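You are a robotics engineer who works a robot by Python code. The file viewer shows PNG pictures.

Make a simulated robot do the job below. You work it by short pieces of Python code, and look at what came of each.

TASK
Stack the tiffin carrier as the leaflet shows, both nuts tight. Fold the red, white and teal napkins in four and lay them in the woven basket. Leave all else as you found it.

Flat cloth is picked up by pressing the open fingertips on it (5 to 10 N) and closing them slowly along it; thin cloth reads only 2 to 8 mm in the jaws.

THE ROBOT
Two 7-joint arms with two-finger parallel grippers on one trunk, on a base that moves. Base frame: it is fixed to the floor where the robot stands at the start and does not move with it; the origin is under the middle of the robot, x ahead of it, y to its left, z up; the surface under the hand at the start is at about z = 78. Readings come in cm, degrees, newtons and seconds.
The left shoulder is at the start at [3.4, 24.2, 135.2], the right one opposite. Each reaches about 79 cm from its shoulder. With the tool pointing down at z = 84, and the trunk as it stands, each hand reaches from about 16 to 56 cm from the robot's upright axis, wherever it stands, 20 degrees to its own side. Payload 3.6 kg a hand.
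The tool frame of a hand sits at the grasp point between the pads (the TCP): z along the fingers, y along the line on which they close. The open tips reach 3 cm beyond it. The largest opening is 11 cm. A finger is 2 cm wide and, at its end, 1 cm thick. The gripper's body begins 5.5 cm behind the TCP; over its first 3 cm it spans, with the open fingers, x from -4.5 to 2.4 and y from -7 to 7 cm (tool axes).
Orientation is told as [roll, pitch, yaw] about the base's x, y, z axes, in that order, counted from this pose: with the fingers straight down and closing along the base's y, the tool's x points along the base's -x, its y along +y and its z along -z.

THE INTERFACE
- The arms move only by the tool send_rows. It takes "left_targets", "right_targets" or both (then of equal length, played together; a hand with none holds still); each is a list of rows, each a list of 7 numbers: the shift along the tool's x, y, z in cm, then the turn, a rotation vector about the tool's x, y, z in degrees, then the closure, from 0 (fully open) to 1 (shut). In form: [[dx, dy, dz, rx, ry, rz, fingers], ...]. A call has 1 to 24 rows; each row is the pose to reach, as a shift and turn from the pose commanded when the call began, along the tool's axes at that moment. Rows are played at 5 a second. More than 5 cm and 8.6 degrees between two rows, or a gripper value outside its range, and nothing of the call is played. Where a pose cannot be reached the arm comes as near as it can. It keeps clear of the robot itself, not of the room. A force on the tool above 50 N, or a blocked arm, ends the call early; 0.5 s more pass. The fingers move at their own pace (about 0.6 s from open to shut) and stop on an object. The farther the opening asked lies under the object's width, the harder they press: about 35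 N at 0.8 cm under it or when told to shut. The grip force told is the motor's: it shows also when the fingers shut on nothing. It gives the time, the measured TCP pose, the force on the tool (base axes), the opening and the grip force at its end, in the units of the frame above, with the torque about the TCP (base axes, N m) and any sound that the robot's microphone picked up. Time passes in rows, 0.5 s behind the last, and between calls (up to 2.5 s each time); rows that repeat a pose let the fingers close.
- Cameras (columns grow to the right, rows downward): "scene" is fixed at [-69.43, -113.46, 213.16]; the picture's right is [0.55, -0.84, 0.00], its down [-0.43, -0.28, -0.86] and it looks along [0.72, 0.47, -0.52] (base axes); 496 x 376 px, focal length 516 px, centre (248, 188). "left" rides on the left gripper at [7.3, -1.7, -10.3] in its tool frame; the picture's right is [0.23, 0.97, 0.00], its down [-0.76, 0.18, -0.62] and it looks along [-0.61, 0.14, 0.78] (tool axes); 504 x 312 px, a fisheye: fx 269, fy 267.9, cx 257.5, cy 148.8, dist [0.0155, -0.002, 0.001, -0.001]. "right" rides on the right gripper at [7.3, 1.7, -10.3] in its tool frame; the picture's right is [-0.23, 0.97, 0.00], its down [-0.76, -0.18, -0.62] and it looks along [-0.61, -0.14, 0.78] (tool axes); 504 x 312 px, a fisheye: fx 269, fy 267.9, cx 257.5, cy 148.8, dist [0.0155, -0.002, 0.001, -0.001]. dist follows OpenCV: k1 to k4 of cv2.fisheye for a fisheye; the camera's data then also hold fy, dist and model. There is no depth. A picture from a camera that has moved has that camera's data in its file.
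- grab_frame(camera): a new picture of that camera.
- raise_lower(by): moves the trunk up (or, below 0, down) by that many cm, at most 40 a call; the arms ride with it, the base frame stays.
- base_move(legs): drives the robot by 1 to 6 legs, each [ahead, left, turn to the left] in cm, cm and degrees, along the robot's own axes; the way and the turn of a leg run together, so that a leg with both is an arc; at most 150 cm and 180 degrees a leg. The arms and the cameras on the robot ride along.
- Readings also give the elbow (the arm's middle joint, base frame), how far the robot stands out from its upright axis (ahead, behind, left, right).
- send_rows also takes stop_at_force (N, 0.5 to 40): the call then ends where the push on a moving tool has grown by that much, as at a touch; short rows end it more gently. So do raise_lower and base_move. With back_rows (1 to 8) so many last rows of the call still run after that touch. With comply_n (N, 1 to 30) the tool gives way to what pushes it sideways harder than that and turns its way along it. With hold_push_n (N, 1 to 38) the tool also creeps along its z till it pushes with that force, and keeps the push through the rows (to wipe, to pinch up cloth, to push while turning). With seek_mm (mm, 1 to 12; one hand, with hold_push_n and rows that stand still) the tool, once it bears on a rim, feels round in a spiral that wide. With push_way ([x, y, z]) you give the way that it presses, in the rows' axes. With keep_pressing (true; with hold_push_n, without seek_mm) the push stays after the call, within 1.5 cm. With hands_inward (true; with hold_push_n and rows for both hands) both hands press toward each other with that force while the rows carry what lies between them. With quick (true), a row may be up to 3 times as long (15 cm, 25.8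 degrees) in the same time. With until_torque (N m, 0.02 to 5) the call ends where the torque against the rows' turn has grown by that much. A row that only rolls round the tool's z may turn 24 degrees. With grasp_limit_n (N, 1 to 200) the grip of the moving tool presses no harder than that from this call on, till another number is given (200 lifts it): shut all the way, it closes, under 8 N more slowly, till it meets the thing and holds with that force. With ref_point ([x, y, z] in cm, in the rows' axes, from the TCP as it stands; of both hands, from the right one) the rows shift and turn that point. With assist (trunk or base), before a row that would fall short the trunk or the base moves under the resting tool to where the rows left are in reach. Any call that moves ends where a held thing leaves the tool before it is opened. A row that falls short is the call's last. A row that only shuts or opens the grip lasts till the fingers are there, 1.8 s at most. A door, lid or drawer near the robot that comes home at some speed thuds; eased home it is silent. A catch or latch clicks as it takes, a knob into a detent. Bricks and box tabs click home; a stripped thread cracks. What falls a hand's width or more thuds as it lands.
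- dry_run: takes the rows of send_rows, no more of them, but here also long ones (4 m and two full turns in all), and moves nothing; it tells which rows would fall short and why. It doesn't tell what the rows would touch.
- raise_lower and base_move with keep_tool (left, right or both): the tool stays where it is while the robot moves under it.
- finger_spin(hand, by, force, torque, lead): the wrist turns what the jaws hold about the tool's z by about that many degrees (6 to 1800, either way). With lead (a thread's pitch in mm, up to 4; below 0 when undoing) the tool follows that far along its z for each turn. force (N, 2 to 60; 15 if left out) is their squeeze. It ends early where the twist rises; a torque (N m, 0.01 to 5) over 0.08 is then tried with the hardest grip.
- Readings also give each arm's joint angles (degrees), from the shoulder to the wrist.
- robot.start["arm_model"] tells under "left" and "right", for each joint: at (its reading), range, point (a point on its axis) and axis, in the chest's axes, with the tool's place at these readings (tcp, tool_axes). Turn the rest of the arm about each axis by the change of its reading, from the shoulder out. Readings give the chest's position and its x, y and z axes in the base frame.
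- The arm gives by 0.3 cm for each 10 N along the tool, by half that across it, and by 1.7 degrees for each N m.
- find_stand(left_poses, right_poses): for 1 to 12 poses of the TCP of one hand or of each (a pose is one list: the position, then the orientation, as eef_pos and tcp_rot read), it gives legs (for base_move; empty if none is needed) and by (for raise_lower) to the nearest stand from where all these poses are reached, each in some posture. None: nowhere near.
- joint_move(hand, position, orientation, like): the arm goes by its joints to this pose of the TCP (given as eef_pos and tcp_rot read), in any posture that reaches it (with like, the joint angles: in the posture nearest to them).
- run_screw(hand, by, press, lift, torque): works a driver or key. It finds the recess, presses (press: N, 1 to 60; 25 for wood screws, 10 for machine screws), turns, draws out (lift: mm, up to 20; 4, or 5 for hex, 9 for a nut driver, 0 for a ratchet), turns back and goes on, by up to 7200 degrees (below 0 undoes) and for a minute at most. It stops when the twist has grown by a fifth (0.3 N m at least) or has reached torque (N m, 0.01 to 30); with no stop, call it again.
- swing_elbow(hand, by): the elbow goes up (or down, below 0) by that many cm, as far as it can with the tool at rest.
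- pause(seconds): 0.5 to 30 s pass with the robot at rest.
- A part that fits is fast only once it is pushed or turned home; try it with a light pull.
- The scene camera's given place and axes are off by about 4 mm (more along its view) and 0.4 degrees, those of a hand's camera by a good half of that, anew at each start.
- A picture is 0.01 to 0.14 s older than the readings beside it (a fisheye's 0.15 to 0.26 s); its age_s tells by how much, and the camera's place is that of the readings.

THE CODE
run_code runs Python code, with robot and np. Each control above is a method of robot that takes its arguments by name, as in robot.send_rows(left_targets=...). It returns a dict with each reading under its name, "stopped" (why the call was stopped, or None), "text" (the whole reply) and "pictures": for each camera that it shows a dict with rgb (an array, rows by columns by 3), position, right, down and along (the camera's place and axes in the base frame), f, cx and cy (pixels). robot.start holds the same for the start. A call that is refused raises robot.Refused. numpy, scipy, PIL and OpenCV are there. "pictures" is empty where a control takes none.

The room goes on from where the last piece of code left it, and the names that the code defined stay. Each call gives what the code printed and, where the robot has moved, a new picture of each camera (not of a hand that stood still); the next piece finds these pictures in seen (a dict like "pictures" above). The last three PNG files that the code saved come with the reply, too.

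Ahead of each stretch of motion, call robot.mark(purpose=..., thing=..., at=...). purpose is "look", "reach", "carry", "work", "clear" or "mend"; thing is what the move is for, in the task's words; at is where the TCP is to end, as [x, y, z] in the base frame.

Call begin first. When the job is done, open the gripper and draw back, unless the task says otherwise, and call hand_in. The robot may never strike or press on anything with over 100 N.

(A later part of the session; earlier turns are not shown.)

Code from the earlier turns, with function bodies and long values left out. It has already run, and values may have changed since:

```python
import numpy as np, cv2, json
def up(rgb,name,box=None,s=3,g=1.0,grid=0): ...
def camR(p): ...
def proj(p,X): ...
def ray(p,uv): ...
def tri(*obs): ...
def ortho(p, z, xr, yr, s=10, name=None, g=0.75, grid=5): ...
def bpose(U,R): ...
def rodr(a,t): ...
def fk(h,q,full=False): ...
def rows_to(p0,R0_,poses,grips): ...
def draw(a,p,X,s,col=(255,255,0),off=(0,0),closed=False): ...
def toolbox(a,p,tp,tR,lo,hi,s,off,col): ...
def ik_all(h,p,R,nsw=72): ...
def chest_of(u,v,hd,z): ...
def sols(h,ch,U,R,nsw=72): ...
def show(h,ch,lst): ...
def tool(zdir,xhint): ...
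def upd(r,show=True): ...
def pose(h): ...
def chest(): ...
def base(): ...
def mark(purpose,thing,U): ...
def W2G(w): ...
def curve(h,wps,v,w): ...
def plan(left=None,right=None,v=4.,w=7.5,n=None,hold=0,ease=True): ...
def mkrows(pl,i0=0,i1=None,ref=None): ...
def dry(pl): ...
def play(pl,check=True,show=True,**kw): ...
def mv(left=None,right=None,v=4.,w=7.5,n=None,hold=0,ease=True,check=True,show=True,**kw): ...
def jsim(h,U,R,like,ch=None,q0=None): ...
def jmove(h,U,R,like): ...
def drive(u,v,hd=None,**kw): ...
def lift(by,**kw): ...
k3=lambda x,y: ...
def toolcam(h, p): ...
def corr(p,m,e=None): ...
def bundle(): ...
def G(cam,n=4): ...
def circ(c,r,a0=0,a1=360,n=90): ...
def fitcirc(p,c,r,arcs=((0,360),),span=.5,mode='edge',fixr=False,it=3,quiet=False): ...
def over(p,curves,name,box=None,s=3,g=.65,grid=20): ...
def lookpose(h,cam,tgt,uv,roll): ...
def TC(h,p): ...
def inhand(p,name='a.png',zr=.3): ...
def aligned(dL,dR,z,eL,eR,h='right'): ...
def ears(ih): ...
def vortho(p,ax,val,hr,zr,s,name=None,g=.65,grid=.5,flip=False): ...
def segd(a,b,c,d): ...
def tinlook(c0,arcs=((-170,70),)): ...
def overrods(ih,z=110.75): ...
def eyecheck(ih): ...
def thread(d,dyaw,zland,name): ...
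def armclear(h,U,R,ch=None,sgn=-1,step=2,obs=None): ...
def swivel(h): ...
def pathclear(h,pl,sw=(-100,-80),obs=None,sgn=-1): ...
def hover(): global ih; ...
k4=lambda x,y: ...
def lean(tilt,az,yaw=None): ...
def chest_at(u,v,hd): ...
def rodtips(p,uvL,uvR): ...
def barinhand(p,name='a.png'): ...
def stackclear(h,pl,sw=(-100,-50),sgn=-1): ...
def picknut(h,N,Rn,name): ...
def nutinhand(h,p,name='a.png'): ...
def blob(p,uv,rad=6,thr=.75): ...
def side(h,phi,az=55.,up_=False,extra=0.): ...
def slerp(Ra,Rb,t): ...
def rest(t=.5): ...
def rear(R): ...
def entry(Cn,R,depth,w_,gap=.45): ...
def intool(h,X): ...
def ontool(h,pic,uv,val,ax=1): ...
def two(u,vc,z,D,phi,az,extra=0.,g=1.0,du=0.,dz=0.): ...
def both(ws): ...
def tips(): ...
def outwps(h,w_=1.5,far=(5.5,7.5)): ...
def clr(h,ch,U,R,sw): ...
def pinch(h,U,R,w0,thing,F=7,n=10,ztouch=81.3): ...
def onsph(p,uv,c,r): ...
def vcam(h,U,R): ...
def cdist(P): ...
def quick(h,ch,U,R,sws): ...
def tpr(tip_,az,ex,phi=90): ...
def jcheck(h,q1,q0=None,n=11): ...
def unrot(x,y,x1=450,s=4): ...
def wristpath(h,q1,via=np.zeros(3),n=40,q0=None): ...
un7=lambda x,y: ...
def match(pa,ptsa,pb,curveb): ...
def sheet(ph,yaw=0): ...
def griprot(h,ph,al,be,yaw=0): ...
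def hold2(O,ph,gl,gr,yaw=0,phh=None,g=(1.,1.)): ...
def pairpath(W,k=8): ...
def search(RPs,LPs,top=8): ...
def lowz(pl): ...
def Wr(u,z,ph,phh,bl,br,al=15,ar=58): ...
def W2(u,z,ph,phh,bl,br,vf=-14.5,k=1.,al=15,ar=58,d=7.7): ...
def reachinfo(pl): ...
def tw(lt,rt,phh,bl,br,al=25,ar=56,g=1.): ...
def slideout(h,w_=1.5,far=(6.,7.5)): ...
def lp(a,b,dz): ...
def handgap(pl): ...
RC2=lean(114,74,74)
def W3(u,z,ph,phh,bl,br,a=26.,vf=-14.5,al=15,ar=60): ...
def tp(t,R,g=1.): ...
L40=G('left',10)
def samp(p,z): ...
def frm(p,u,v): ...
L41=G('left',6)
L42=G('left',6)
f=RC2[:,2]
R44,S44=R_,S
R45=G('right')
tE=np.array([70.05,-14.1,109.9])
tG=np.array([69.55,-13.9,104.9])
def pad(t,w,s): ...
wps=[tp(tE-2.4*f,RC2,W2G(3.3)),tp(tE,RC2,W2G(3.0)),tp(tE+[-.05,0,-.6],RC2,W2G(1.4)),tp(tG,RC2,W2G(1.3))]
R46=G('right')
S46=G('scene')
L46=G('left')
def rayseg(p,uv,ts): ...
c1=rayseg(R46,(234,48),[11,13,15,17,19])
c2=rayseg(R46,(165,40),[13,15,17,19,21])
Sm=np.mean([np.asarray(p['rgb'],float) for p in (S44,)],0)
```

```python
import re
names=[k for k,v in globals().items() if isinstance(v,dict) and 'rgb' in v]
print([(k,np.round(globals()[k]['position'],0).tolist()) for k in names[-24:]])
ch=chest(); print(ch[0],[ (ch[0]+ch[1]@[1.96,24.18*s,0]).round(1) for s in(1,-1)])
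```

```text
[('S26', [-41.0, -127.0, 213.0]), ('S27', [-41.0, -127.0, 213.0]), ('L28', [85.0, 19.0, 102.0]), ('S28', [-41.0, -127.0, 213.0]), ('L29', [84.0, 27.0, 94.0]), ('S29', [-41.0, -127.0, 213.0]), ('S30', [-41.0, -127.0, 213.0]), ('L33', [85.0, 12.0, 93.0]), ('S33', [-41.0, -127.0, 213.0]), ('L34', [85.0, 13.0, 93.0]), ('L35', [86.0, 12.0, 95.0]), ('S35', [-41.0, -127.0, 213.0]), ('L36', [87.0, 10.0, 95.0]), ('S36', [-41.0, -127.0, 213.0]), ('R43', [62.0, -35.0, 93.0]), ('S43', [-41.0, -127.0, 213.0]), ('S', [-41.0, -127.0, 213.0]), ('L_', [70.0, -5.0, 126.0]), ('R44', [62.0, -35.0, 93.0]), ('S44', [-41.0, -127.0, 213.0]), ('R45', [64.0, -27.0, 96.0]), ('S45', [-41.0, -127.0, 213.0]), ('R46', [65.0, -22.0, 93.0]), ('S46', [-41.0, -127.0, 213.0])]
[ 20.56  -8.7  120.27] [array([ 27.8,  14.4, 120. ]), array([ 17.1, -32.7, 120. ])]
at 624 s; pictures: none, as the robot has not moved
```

```python
print([(k,np.round(globals()[k]['position'],0).astype(int).tolist()) for k in names if re.match(r'^[LRS](3[0-9]|4[0-3])',k)])
```

```text
[('R30', [61, -39, 97]), ('L30', [82, 16, 110]), ('R31', [56, -13, 120]), ('L31', [85, 12, 98]), ('S31', [-41, -127, 213]), ('R32', [56, -13, 120]), ('L32', [85, 12, 93]), ('R33', [61, -39, 97]), ('R34', [65, -22, 91]), ('R35', [61, -39, 97]), ('R36', [61, -39, 97]), ('R37', [42, -15, 120]), ('S37', [-41, -127, 213]), ('L37', [86, 10, 105]), ('R38', [42, -15, 119]), ('L38', [49, 13, 124]), ('R39', [43, -24, 119]), ('L39', [49, 13, 124]), ('L40', [66, 9, 103]), ('L41', [59, 11, 94]), ('L42', [59, 11, 90]), ('L43', [70, -5, 126]), ('S30', [-41, -127, 213]), ('L33', [85, 12, 93]), ('S33', [-41, -127, 213]), ('L34', [85, 13, 93]), ('L35', [86, 12, 95]), ('S35', [-41, -127, 213]), ('L36', [87, 10, 95]), ('S36', [-41, -127, 213]), ('R43', [62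, -35, 93]), ('S43', [-41, -127, 213])]
at 624 s; pictures: none, as the robot has not moved
```

```python
a=ortho(L40,78.2,(45,85),(-30,20),s=16,name='a.png',g=.6)
b=ortho(L41,78.2,(45,85),(-30,20),s=16,name='b.png',g=.6)
c=ortho(L42,78.2,(45,85),(-30,20),s=16,name='c.png',g=.6)
for p in (L41,L42):
    Rc=camR(p); 
    # tool pose from the camera
    Mt=np.array([[0.23,0.97,0.0],[-0.76,0.18,-0.62],[-0.61,0.14,0.78]]).T
    Rt=Rc@np.linalg.inv(Mt); print((np.asarray(p['position'])-Rt@[7.3,-1.7,-10.3]).round(2),Rt.round(2))
```

```text
[51.02  6.48 84.48] [[ 0.94  0.31 -0.11]
 [ 0.3  -0.96 -0.04]
 [-0.12  0.   -1.  ]]
[51.01  6.51 81.09] [[ 0.94  0.31 -0.11]
 [ 0.3  -0.96 -0.05]
 [-0.12  0.01 -1.  ]]
at 624 s; pictures: a.png, b.png, c.png
```

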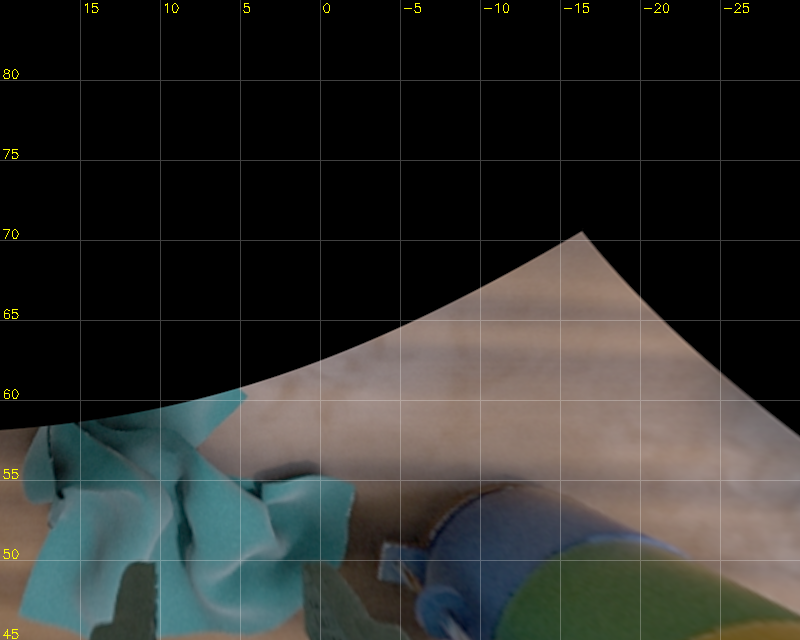

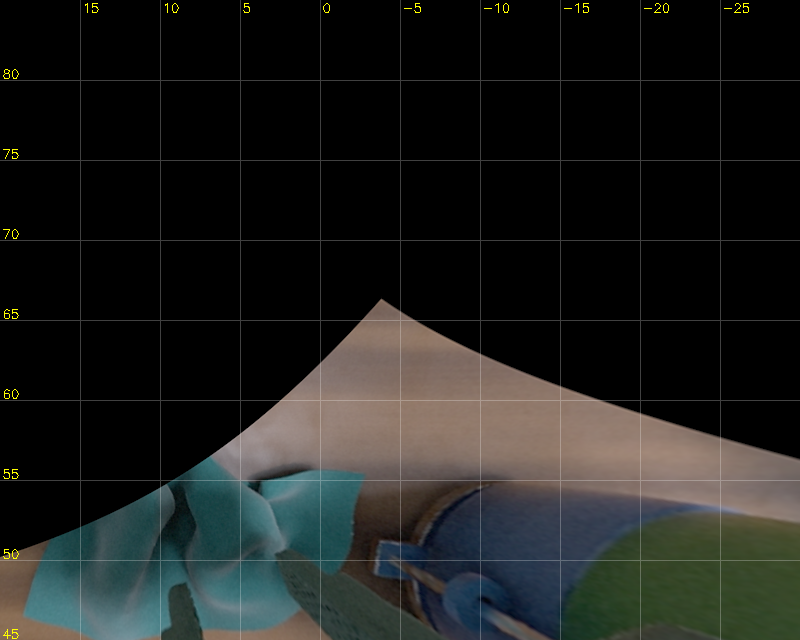

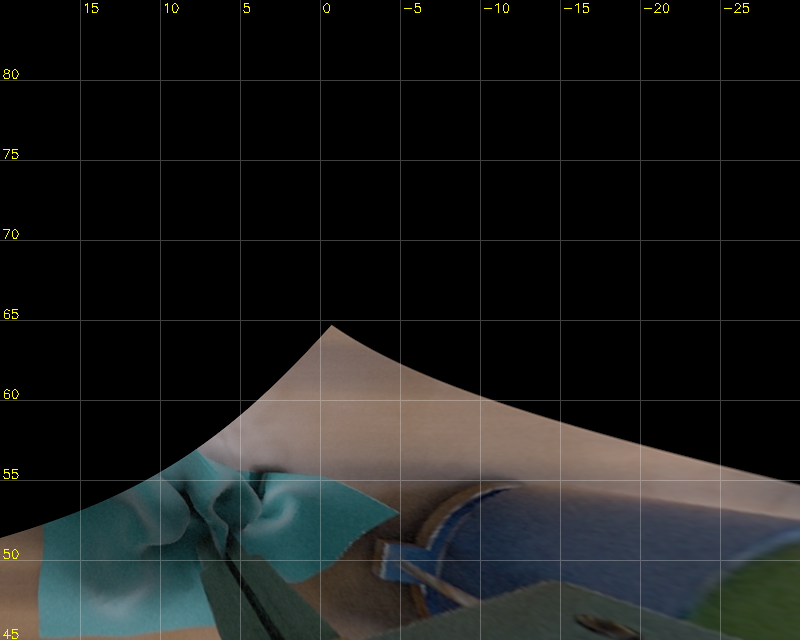

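```python
tG2=np.array([69.75,-13.55,106.0])
print('tip distance',np.linalg.norm(tG2-tips()['left']))
def W4(lt,ph,phh,yaw,tilt=13,ds=2.9,d=6.7,ar=62,lyaw=None):
    s,t,n=sheet(ph,yaw); lt=np.array(lt,float); rt=lt-ds*s+np.sqrt(d*d-ds*ds)*t
    ly=yaw if lyaw is None else lyaw
    return {'left':tp(lt,lean(tilt,ly,ly)),'right':tp(rt,griprot('right',phh,ar,0,yaw))}
for yw in (-80,-70):
  for du in (0,1.5):
    Ws=[W4((75.5+du,-13,104.5),125,135,yw,lyaw=yw-8),W4((75.3+du,-8.7,98.5),120,132,yw),W4((75+du,-7,93),128,130,yw),W4((75.2+du,-9,87),145,128,yw),W4((75.5+du/2,-13.2,82),158,128,yw),W4((76,-17,79.3),160,128,yw)]
    pl={h:[w[h] for w in Ws] for h in('left','right')}
    print(yw,du); reachinfo(pl); handgap(pl); lowz(pl)
    stackclear('right',pl,(-30,5),0); stackclear('left',pl,(swivel('left')-12,swivel('left')+12),0)
print(swivel('left'),swivel('right'))
show('right',chest(),[('W%d'%i,w['right'][0],w['right'][1]) for i,w in enumerate(Ws)])
show('left',chest(),[('W%d'%i,w['left'][0],w['left'][1]) for i,w in enumerate(Ws)])
```

```text
tip distance 6.895099709213781
-80 0
  left reach [52.9, 50.1, 49.5, 51.4, 54.7, 57.6]
  right reach [45.0, 45.4, 46.2, 47.8, 49.8, 51.5]
 hand gap [3.7, 3.6, 3.7, 3.9, 4.2, 4.2]
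  left lowest body z [112.2, 106.2, 100.7, 94.7, 89.7, 87.0]
  right lowest body z [106.4, 101.1, 95.7, 89.4, 83.8, 81.0]
  arm/wrist/body: 6.4/15.6/8.0 2.7/9.8/4.0 1.4/6.8/1.2 3.1/7.6/2.4 6.5/10.6/5.7 9.2/13.8/8.5
  arm/wrist/body: 18.1/23.8/16.4 19.2/20.8/14.2 17.8/17.9/13.8 15.4/15.4/13.7 12.0/14.2/13.2 7.9/14.5/13.6
-80 1.5
  left reach [54.3, 51.5, 50.9, 52.8, 55.3, 57.6]
  right reach [46.5, 46.8, 47.6, 49.2, 50.5, 51.5]
 hand gap [3.7, 3.6, 3.7, 3.9, 4.2, 4.2]
  left lowest body z [112.2, 106.2, 100.7, 94.7, 89.7, 87.0]
  right lowest body z [106.4, 101.1, 95.7, 89.4, 83.8, 81.0]
  arm/wrist/body: 6.4/16.5/9.3 2.8/11.0/5.1 1.5/8.2/2.6 3.1/8.6/3.7 6.5/11.2/6.2 9.2/13.8/8.5
  arm/wrist/body: 17.6/25.1/17.7 19.0/21.9/15.6 18.3/19.2/15.3 15.7/16.8/15.2 11.9/15.0/14.0 7.9/14.5/13.6
-70 0
  left reach [52.2, 49.4, 48.8, 50.8, 54.0, 57.0]
  right reach [48.3, 48.2, 48.9, 50.5, 52.7, 54.5]
 hand gap [3.7, 3.6, 3.7, 3.9, 4.2, 4.2]
  left lowest body z [112.2, 106.2, 100.7, 94.7, 89.7, 87.0]
  right lowest body z [106.4, 101.1, 95.7, 89.4, 83.8, 81.0]
  arm/wrist/body: 7.8/18.7/10.3 4.3/13.2/6.2 3.1/10.5/3.9 4.7/11.3/5.5 7.8/14.4/9.0 10.3/17.5/11.7
  arm/wrist/body: 18.3/23.1/15.8 18.8/20.1/13.5 17.4/17.2/13.4 15.1/14.6/12.9 11.9/13.4/12.5 8.2/13.7/13.1
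-70 1.5
  left reach [53.5, 50.8, 50.2, 52.1, 54.7, 57.0]
  right reach [49.8, 49.7, 50.3, 51.9, 53.4, 54.5]
 hand gap [3.7, 3.6, 3.7, 3.9, 4.2, 4.2]
  left lowest body z [112.2, 106.2, 100.7, 94.7, 89.7, 87.0]
  right lowest body z [106.4, 101.1, 95.7, 89.4, 83.8, 81.0]
  arm/wrist/body: 7.7/19.7/11.5 4.4/14.4/7.2 3.2/11.8/5.2 4.7/12.3/6.7 7.8/15.0/9.6 10.3/17.5/11.7
  arm/wrist/body: 17.9/24.4/17.1 19.2/21.2/14.9 18.0/18.4/14.8 15.4/16.0/14.4 11.9/14.1/13.2 8.2/13.7/13.1
99.99999999999999 -4.000000000000005
W0        | n29 m 43 q[ 78  20 -57  80 119 -81  52] e[ 43 -47 111] | n10 m 15 q[ 122   18 -129   80  -14   42  157] e[ 43 -46 131]
W1        | n30 m 43 q[ 88  20 -84  80 121 -55  43] e[ 45 -47 115] | n19 m 15 q[ 118   10 -132   80   -7   31  156] e[ 45 -43 129]
W2        | n31 m 40 q[ 87  17 -91  78 117 -47  39] e[ 45 -46 114] | n19 m 14 q[ 112    7 -133   78   -7   25  155] e[ 47 -41 126]
W3        | n30 m 40 q[ 78  17 -88  72 114 -48  31] e[ 44 -45 110] | n11 m 15 q[ 102    9 -132   72  -15   25  154] e[ 47 -42 120]
W4        | n32 m 43 q[ 72  20 -88  67 120 -46  16] e[ 42 -47 107] | n27 m 21 q[  91   15 -124   67  -28   29  151] e[ 45 -45 115]
W5        | n33 m 44 q[ 64  21 -77  62 118 -54  10] e[ 40 -47 104] | n30 m 27 q[  85   19 -119   62  -34   34  145] e[ 44 -47 112]
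W0        | n24 m 41 q[  97   18  -77   66  123 -109   17] e[ 59  15 120] | n22 m 42 q[ 100   19  -82   66 -121  105  129] e[ 59  15 122]
W1        | n27 m 49 q[  87   26  -72   76  113 -106   24] e[ 58  19 115] | n23 m 33 q[  90   27  -78   76 -128  101  139] e[ 59  20 117]
W2        | n34 m 53 q[ 88  30 -84  78 111 -91  17] e[ 58  21 115] | n29 m 31 q[  84   30  -78   78 -129   95  141] e[ 58  21 114]
W3        | n35 m 49 q[ 85  26 -91  72 107 -80  12] e[ 58  19 114] | n30 m 30 q[  79   25  -80   72 -129   88  142] e[ 58  19 111]
W4        | n35 m 39 q[ 81  16 -92  61 103 -74   9] e[ 58  14 111] | n29 m 30 q[  73   16  -77   61 -134   84  142] e[ 57  14 108]
W5        | n34 m 30 q[ 77   7 -89  49  99 -74   5] e[ 57   9 109] | n28 m 30 q[  73    7  -79   49 -133   79  141] e[ 56   9 107]
at 624 s; pictures: none, as the robot has not moved
```

```python
mark('reach','teal napkin',tG2-3*f)
r=mv(right=[tp(tG2,RC2,W2G(1.2)),tp(tG2,RC2,1.0)],n=5,ease=False,hold=2)
rest(.5)
R47=G('right');S47=G('scene')
up(R47['rgb'],'r.png',(120,0,340,190),s=5,g=0.5,grid=10)
up(S47['rgb'],'s.png',(225,170,305,260),s=10,g=0.6,grid=10)
print(tips())
```

```text
t=626.5 stopped=None
 l p[ 70.39 -12.52 115.66] rpy[  11.5    3.1 -114.7] F[ 0.5 -0.6 -0.5] M[ 0.09  0.06 -0.01] w0.19 g35 q[ 117   19  -91   83 -121  113  104] e[ 57  15 130]
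 r p[ 68.98 -16.19 104.73] rpy[-179.9  -65.7 -106. ] F[ 0.5  0.4 -0.2] M[ 0.1  -0.07  0.1 ] w0.22 g35 q[ 38  -5 -13  70 138 -83 -63] e[ 35 -33  95]
 {"right joints allow a turn about the tool's z of": [250.0, -90.0]}
{'left': array([ 71.  , -12.62, 112.72]), 'right': array([ 69.73, -13.57, 105.96])}
at 627 s; pictures: scene, right, r.png, s.png
```

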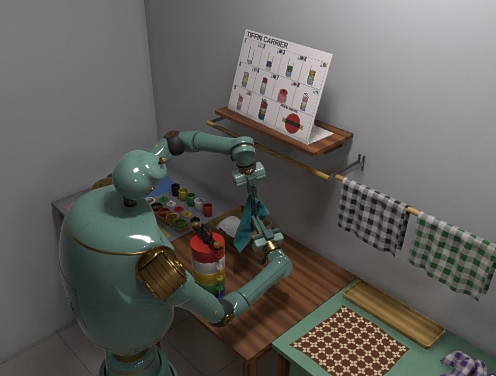

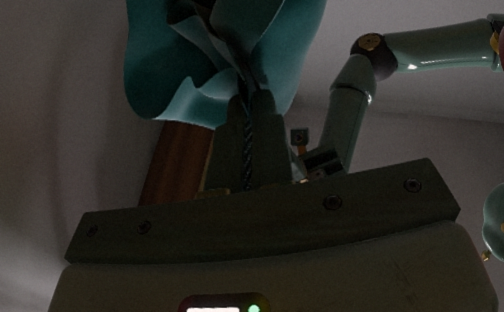

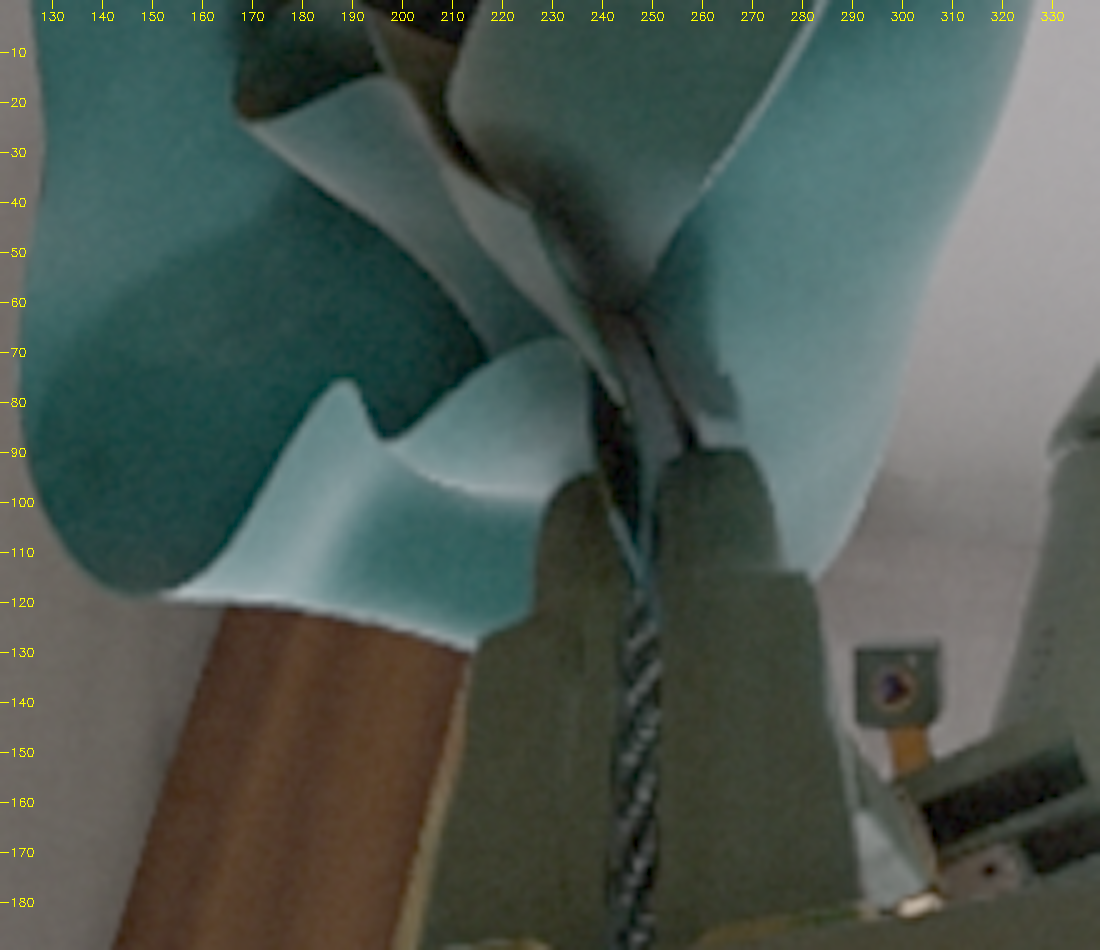

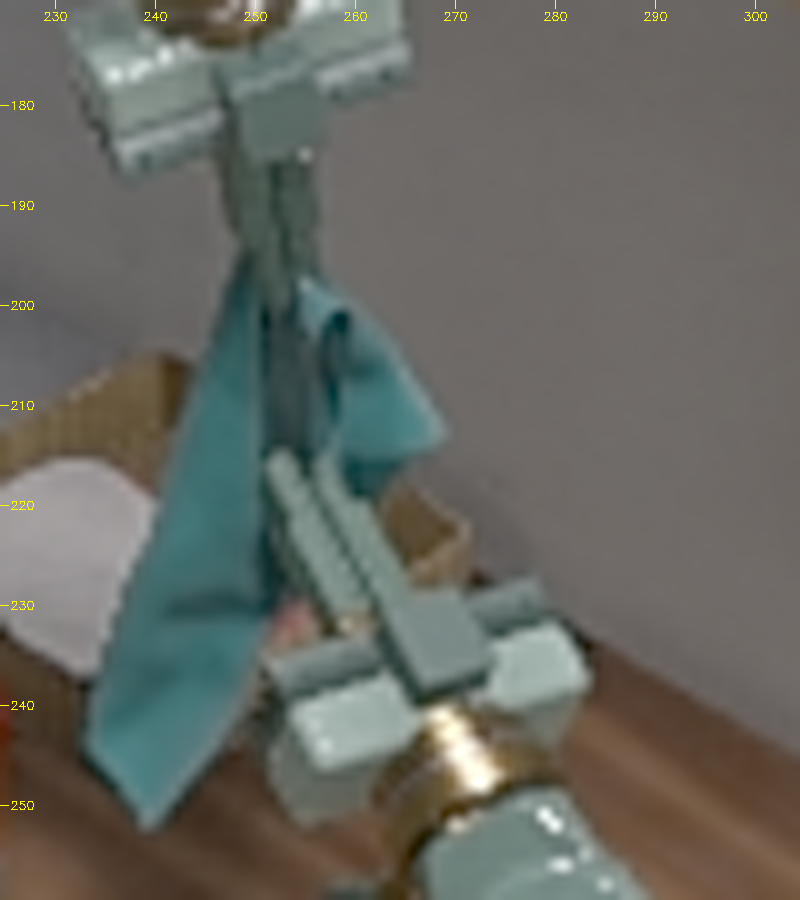

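```python
for uv,ys in [((226,42),(-.3,0,.3)),((238,88),(-.5,-.3,-.1)),((247,112),(-.1,0))]:
    print(uv,[ontool('right',R47,uv,y_).tolist() for y_ in ys])
yw=-73
Ws=[W4((76.0,-13.5,105.5),125,135,yw,lyaw=yw-10,d=6.75),W4((76.2,-9.5,98.5),120,132,yw,d=6.75),W4((76,-8,93),128,130,yw,d=6.75),W4((76,-9.6,87),145,128,yw,d=6.75),W4((76,-13.4,82),158,128,yw,d=6.75),W4((76,-17,79.3),160,128,yw,d=6.75)]
ws=pairpath(Ws[0])
pl=plan(**both(ws),v=2.2,w=6.5); print(len(pl['left']),dry(pl)); handgap(pl); stackclear('right',pl,(-30,5),0); reachinfo(pl)
print([round(float(np.linalg.norm(a[0]+3*a[1][:,2]-b[0]-3*b[1][:,2])),2) for a,b in zip(pl['left'],pl['right'])])
```

```text
(226, 42) [[4.11, -0.3, 2.43], [4.53, 0.0, 0.73], [4.95, 0.3, -0.97]]
(238, 88) [[1.34, -0.5, 2.97], [1.82, -0.3, 1.88], [2.31, -0.1, 0.8]]
(247, 112) [[0.75, -0.1, 1.21], [1.07, 0.0, 0.65]]
15 every row is in reach
 hand gap [5.6, 5.4, 5.3, 5.2, 5.1, 5.0, 4.9, 4.9, 4.8, 4.8, 4.8, 4.6, 4.3, 3.9, 3.8]
  arm/wrist/body: 8.4/13.7/8.0 8.9/13.3/7.7 9.2/13.0/7.4 9.6/12.8/7.3 9.8/12.7/7.5 10.0/12.7/8.0 10.0/12.7/8.0 10.0/12.8/7.6 9.8/13.3/7.4 9.6/13.9/7.3 9.2/14.8/7.3 8.9/15.8/7.8 8.4/17.0/8.7 7.9/18.3/10.1 7.7/18.9/10.7
  left reach [49.2, 49.7, 50.1, 50.6, 51.0, 51.3, 51.7, 52.0, 52.3, 52.6, 52.8, 53.0, 53.1, 53.3, 53.3]
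  right reach [51.5, 49.8, 48.3, 46.9, 45.6, 44.7, 43.9, 43.5, 43.3, 43.5, 44.0, 44.7, 45.8, 47.1, 47.7]
[6.93, 6.92, 6.91, 6.89, 6.89, 6.86, 6.84, 6.85, 6.82, 6.81, 6.8, 6.79, 6.77, 6.75, 6.75]
at 627 s; pictures: scene
```

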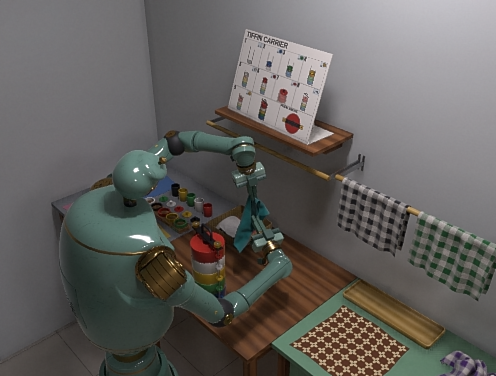

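```python
def railclear(h,pl):
    out=[]
    body=np.array([[x,y,z] for x in(-2.4,2.4) for y in(-7,-3,0,3,7) for z in(-5.5,-11)]+[[9.5,y,z] for y in(-3,0,3) for z in(-8.5,-13)])
    for U,R,g in pl[h]:
        def d(P):
            P=np.atleast_2d(P); a=np.hypot(P[:,0]-81.5,P[:,2]-127)-.9; b=np.hypot(np.clip(77-P[:,0],0,None),np.clip(134-P[:,2],0,None)); return np.minimum(np.minimum(a,b),96-P[:,0])
        out.append(round(float(min(d(U-19*R[:,2])[0]-5.5,d(U-14*R[:,2])[0]-4.5,d(U+body@R.T).min())),1))
    print(' ',h,'rail',out)
Ws=[W4((73.0,-14,105.2),125,135,yw,lyaw=yw-8,d=6.75),W4((75.4,-10,98.5),120,132,yw,d=6.75),W4((76,-8.2,93),128,130,yw,d=6.75),W4((76,-9.6,87),145,128,yw,d=6.75),W4((76,-13.4,82),158,128,yw,d=6.75),W4((76,-17,79.3),160,128,yw,d=6.75)]
ws=pairpath(Ws[0])
pl=plan(**both(ws),v=2.2,w=6.5); print(len(pl['left']),dry(pl)); handgap(pl); stackclear('right',pl,(-30,5),0); railclear('left',pl)
p2={h:[w[h] for w in Ws] for h in('left','right')}; railclear('left',p2); stackclear('right',p2,(-25,5),0)
```

```text
15 every row is in reach
 hand gap [5.6, 5.4, 5.3, 5.2, 5.1, 5.0, 4.9, 4.9, 4.8, 4.8, 4.8, 4.6, 4.3, 3.9, 3.8]
  arm/wrist/body: 8.4/13.6/7.9 8.9/13.1/7.4 9.4/12.8/7.0 9.7/12.5/6.8 10.0/12.4/6.9 10.2/12.2/7.3 10.3/12.2/6.9 10.3/12.3/6.4 10.2/12.6/6.1 10.0/13.1/6.0 9.8/13.8/5.8 9.4/14.7/6.1 8.9/15.7/6.9 8.4/16.9/8.2 8.2/17.3/8.7
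  left rail [4.6, 3.9, 3.3, 2.7, 2.3, 1.9, 1.6, 1.5, 1.4, 1.6, 1.8, 2.2, 2.6, 2.9, 2.9]
  left rail [2.9, 3.9, 8.0, 13.2, 13.2, 13.2]
  arm/wrist/body: 8.2/17.3/8.7 4.8/12.8/6.2 3.6/10.7/4.4 4.7/11.1/5.5 7.6/13.8/8.5 10.1/16.3/10.7
at 627 s; pictures: scene
```

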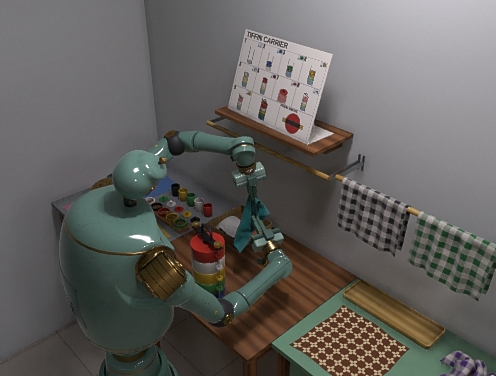

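```python
k=len(ws); ws2=[]
for i,w in enumerate(ws):
    d=np.array([-1.7,0,0])*np.sin(np.pi*(i+1)/k)
    ws2.append({h:(w[h][0]+d,w[h][1],w[h][2]) for h in w})
pl=plan(**both(ws2),v=2.2,w=6.5); railclear('left',pl); stackclear('right',pl,(-25,5),0)
mark('mend','teal napkin',Ws[0]['left'][0])
r=play(pl,stop_at_force=None) if False else play(pl)
rest(.8)
R48=G('right');S48=G('scene');L48=G('left')
up(R48['rgb'],'r.png',None,s=2,g=0.6,grid=20)
up(S48['rgb'],'s.png',(205,170,305,290),s=8,g=0.6,grid=10)
up(L48['rgb'],'l.png',None,s=2,g=0.6,grid=20)
print(tips(),swivel('right'),swivel('left'))
```

```text
left rail [4.8, 4.5, 4.2, 4.0, 3.7, 3.4, 3.2, 3.0, 2.8, 2.7, 2.7, 2.7, 2.9, 3.1, 2.9]
  arm/wrist/body: 8.4/13.4/7.7 9.0/12.7/6.9 9.4/12.2/6.3 9.9/11.9/5.9 10.2/11.6/5.9 10.4/11.5/6.1 10.5/11.4/5.5 10.5/11.6/5.2 10.4/11.9/5.1 10.2/12.5/5.0 9.9/13.3/5.1 9.5/14.3/5.6 9.0/15.5/6.6 8.5/16.8/8.1 8.2/17.3/8.7
t=630.8 stopped=None
 l p[ 72.89 -13.35 108.13] rpy[  0.2 -12.8 -81.2] F[-0.2 -1.4  1.2] M[ 0.02  0.12 -0.07] w0.19 g34 q[ 100   21  -82   77 -120  105  134] e[ 59  16 122]
 r p[ 66.86 -19.52 109.53] rpy[ 48.2 -19.4  -3.6] F[ 1.1  0.8 -1. ] M[0.04 0.02 0.08] w0.22 g35 q[ 71  24 -49  96 112 -86  66] e[ 41 -49 109]
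 {"left joints allow a turn about the tool's z of": [310.0, -40.0], "right joints allow a turn about the tool's z of": [150.0, -250.0]}
{'left': array([ 73.01, -14.  , 105.19]), 'right': array([ 67.68, -17.32, 107.64])} -54.0 86.0
at 632 s; pictures: scene, right, left, r.png, s.png, l.png
```

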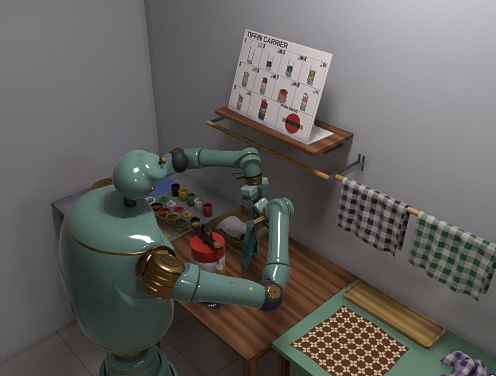

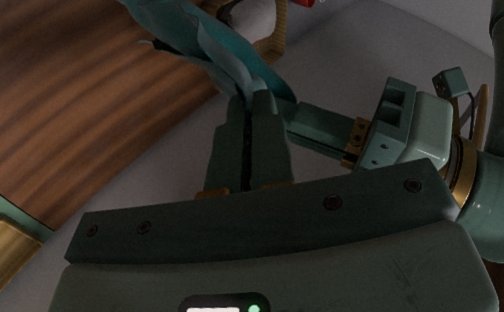

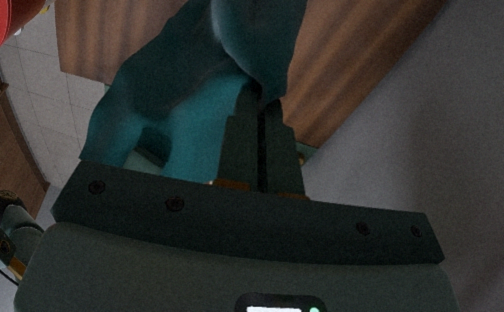

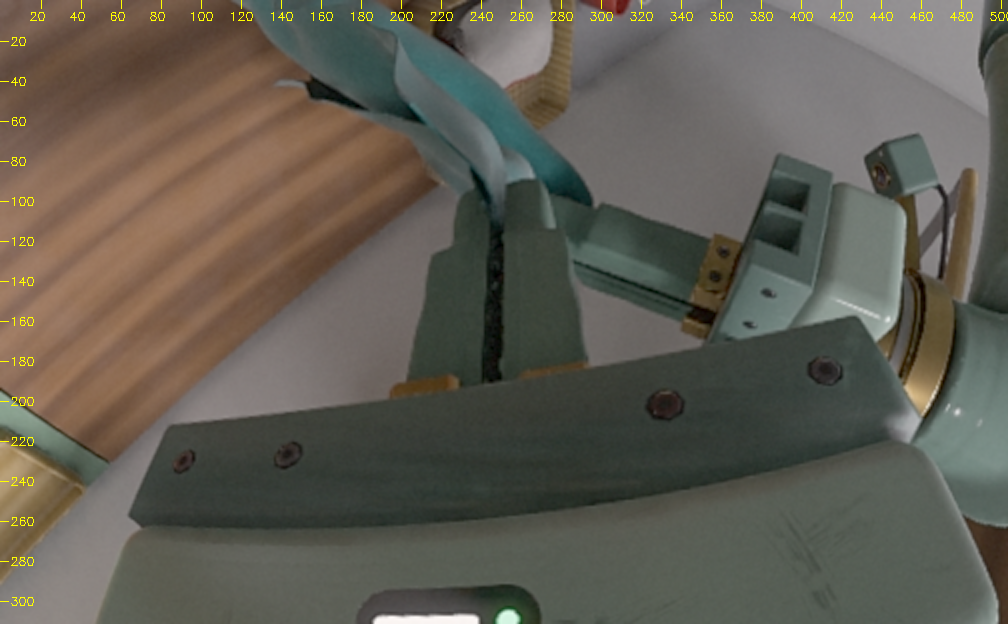

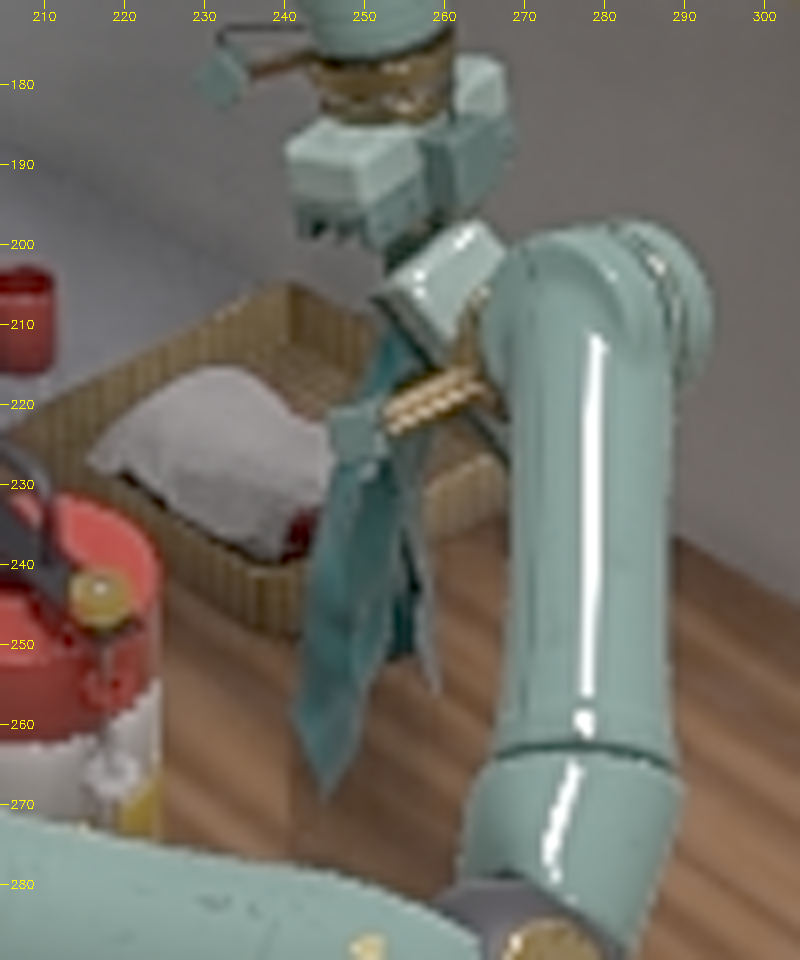

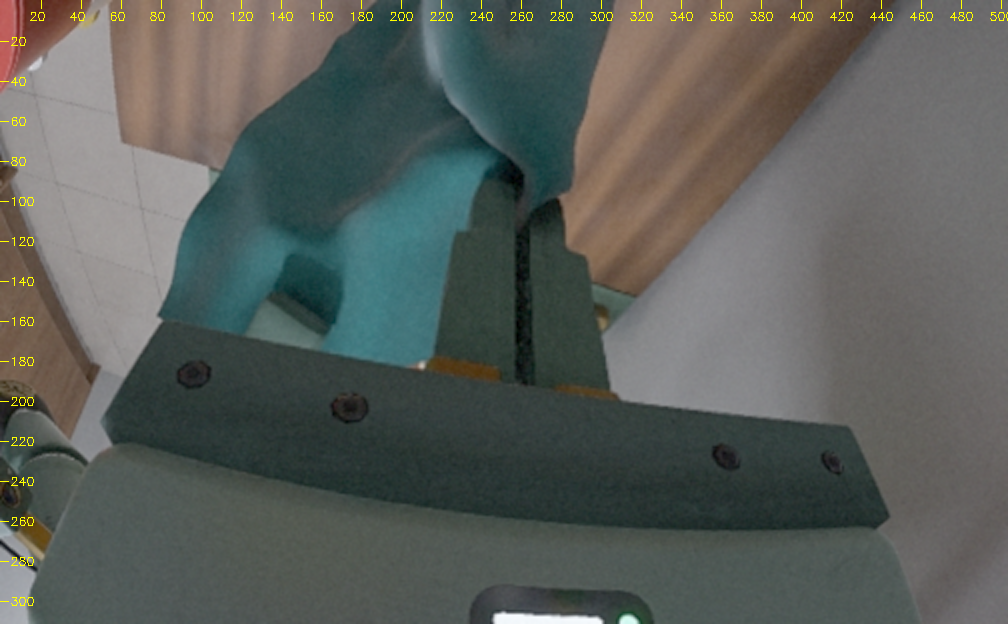

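```python
pl=plan(**both(Ws[1:]),v=1.5,w=5); print(len(pl['left']),dry(pl)); railclear('left',pl); stackclear('right',pl,(-70,-35),0); lowz(pl)
pl1=plan(**both(Ws[1:4]),v=1.5,w=5)
mark('mend','teal napkin',Ws[3]['left'][0])
r=play(pl1)
R49=G('right');S49=G('scene');L49=G('left')
up(R49['rgb'],'r.png',None,s=2,g=0.6,grid=20)
up(S49['rgb'],'s.png',(205,180,305,290),s=8,g=0.6,grid=10)
up(L49['rgb'],'l.png',None,s=2,g=0.6,grid=20)
print(tips(),swivel('right'),swivel('left'))
```

```text
23 every row is in reach
  left rail [2.7, 2.5, 2.5, 2.7, 3.2, 3.8, 4.5, 5.4, 6.5, 7.6, 8.8, 10.0, 11.3, 12.6, 13.2, 13.2, 13.2, 13.2, 13.2, 13.2, 13.2, 13.2, 13.2]
  arm/wrist/body: 15.3/16.8/8.2 14.3/15.9/7.5 13.3/15.0/7.0 12.5/14.2/6.7 11.7/13.5/6.7 11.0/12.8/6.1 10.4/12.1/5.2 9.8/11.5/4.6 9.4/11.0/4.4 9.1/10.7/4.4 9.1/10.6/4.5 9.2/10.7/4.7 9.4/10.8/5.0 9.6/11.0/5.3 9.9/11.3/5.7 10.4/11.8/6.2 10.9/12.3/6.8 11.5/12.9/7.5 12.2/13.6/8.3 12.9/14.3/9.0 13.6/15.1/9.6 14.4/16.0/10.3 14.8/16.3/10.7
  left lowest body z [112.3, 111.2, 110.1, 108.9, 107.7, 106.5, 105.2, 103.9, 102.6, 101.2, 99.8, 98.4, 97.0, 95.7, 94.4, 93.2, 92.0, 90.9, 89.9, 89.0, 88.1, 87.3, 87.0]
  right lowest body z [106.6, 105.6, 104.5, 103.4, 102.2, 101.0, 99.7, 98.3, 97.0, 95.6, 94.2, 92.8, 91.4, 90.1, 88.8, 87.6, 86.3, 85.2, 84.1, 83.1, 82.2, 81.3, 81.0]
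t=635.1 stopped=None
 l p[75.74 -8.91 89.96] rpy[ -0.2 -13.  -73. ] F[ 0.4 -1.2  0.5] M[ 0.08  0.11 -0.06] w0.19 g35 q[  80   25  -82   73 -127   86  141] e[ 58  19 112]
 r p[ 70.02 -15.62  90.63] rpy[ 41.6 -21.7  -1.1] F[ 0.8  0.4 -0.2] M[0.06 0.06 0.09] w0.22 g35 q[ 56  14 -55  78  91 -72  43] e[ 40 -43 101]
 {"left joints allow a turn about the tool's z of": [320.0, -50.0], "right joints allow a turn about the tool's z of": [130.0, -210.0]}
{'left': array([75.92, -9.56, 87.04]), 'right': array([ 70.88, -13.64,  88.55])} -49.99999999999999 81.99999999999999
at 635 s; pictures: scene, right, left, r.png, s.png, l.png
```

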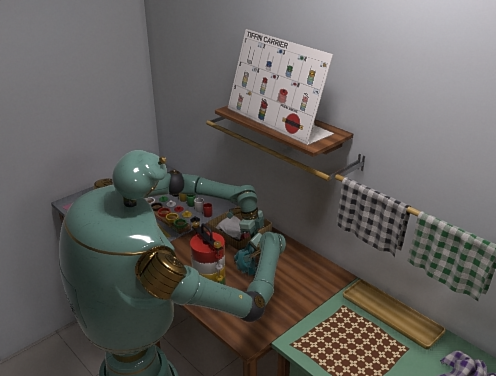

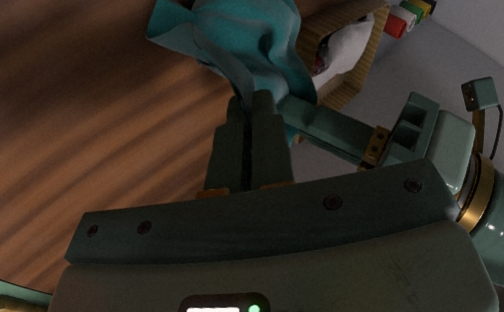

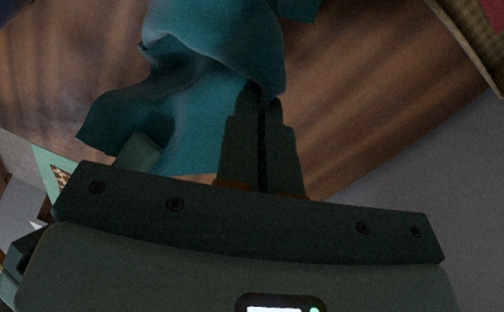

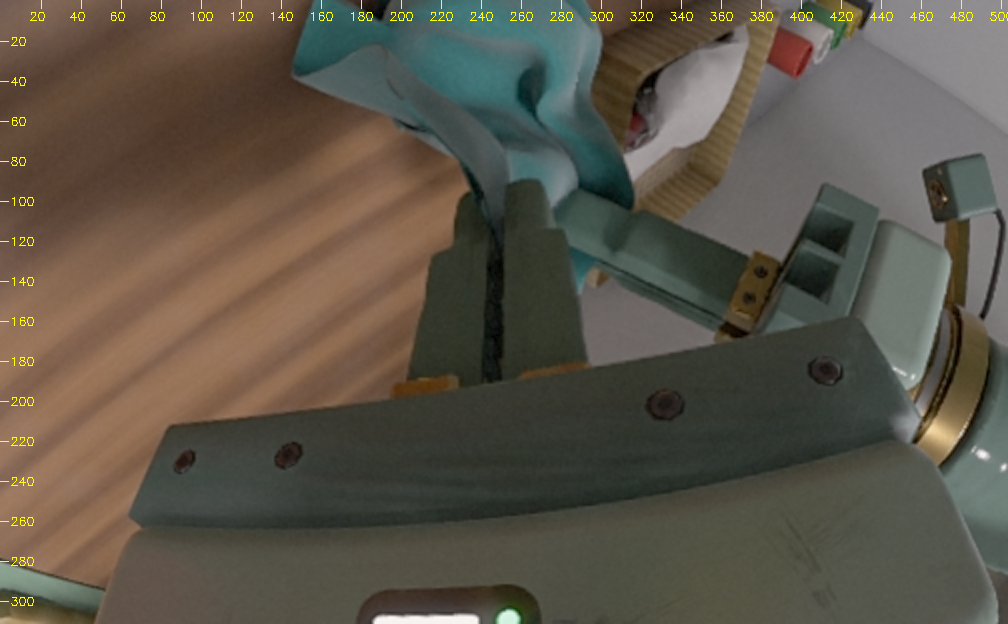

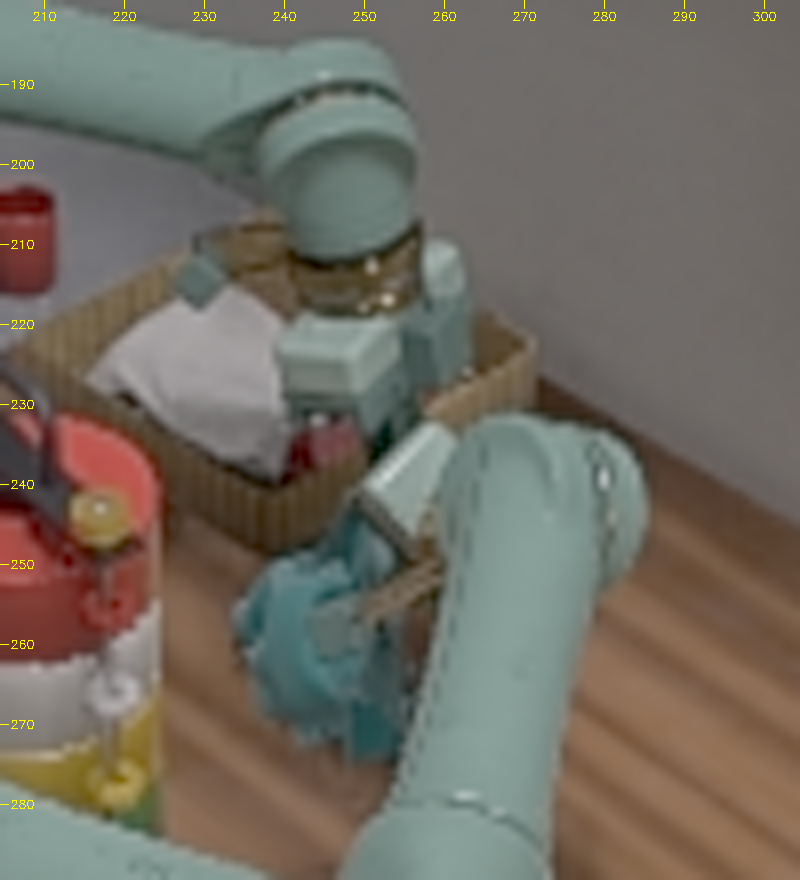

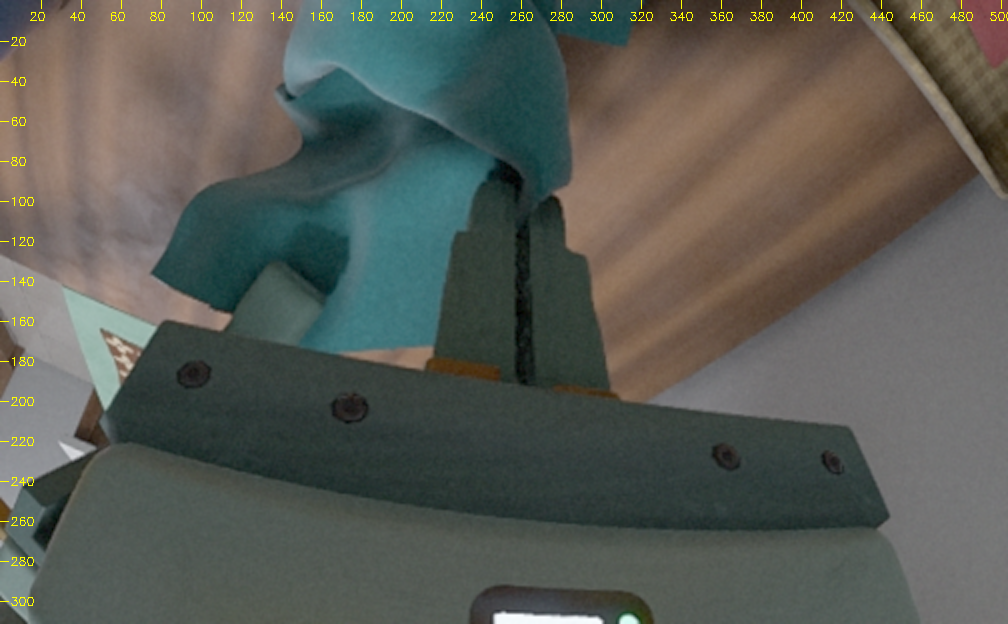

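```python
W5=[W4((76,-14.5,83),155,128,yw,d=6.75),W4((76,-18.3,80.6),160,128,yw,d=6.75),W4((76,-20.8,79.4),162,128,yw,tilt=14,d=6.75)]
pl=plan(**both(W5),v=1.5,w=5); print(len(pl['left']),dry(pl)); reachinfo(pl); stackclear('left',pl,(60,90),0); lowz(pl)
if 'short' not in dry(pl):
    mark('mend','teal napkin',W5[-1]['left'][0])
    r=play(pl)
    R50=G('right');S50=G('scene');L50=G('left')
    up(R50['rgb'],'r.png',(100,0,400,190),s=3,g=0.6,grid=20)
    up(S50['rgb'],'s.png',(205,200,305,300),s=8,g=0.6,grid=10)
    up(L50['rgb'],'l.png',None,s=2,g=0.6,grid=20)
    print(tips(),swivel('right'),swivel('left'))
```

```text
11 every row is in reach
  left reach [52.2, 52.8, 53.5, 54.1, 54.8, 55.5, 56.3, 57.1, 57.8, 58.5, 58.8]
  right reach [50.4, 50.7, 51.0, 51.3, 51.6, 52.0, 52.4, 52.8, 53.2, 53.7, 53.8]
  arm/wrist/body: 12.7/15.2/13.6 12.0/14.8/13.4 11.3/14.5/13.3 10.4/14.2/13.1 9.6/14.0/13.1 8.6/14.0/13.1 7.6/14.0/13.2 6.4/14.0/13.3 5.2/14.1/13.5 3.8/14.1/13.7 3.2/14.2/13.9
  left lowest body z [94.2, 93.3, 92.4, 91.6, 90.8, 90.0, 89.3, 88.6, 87.9, 87.3, 87.1]
  right lowest body z [88.7, 87.7, 86.8, 85.9, 85.0, 84.2, 83.4, 82.6, 81.9, 81.3, 81.0]
t=637.8 stopped=None
 l p[ 75.86 -20.18  82.32] rpy[ -0.1 -14.  -72.8] F[ 0.3 -1.2  0.4] M[ 0.05  0.09 -0.07] w0.19 g35 q[  75   -2  -81   36 -127   75  136] e[ 55   4 108]
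 r p[ 70.02 -27.26  82.38] rpy[ 41.6 -21.8  -1.2] F[ 0.8  0.6 -0.4] M[0.07 0.04 0.07] w0.22 g35 q[ 50  20 -48  65 101 -71  17] e[ 36 -46  99]
 {"left joints allow a turn about the tool's z of": [310.0, -40.0], "right joints allow a turn about the tool's z of": [160.0, -190.0]}
{'left': array([ 76.07, -20.87,  79.41]), 'right': array([ 70.9 , -25.29,  80.3 ])} -49.99999999999999 76.0
at 638 s; pictures: scene, right, left, r.png, s.png, l.png
```

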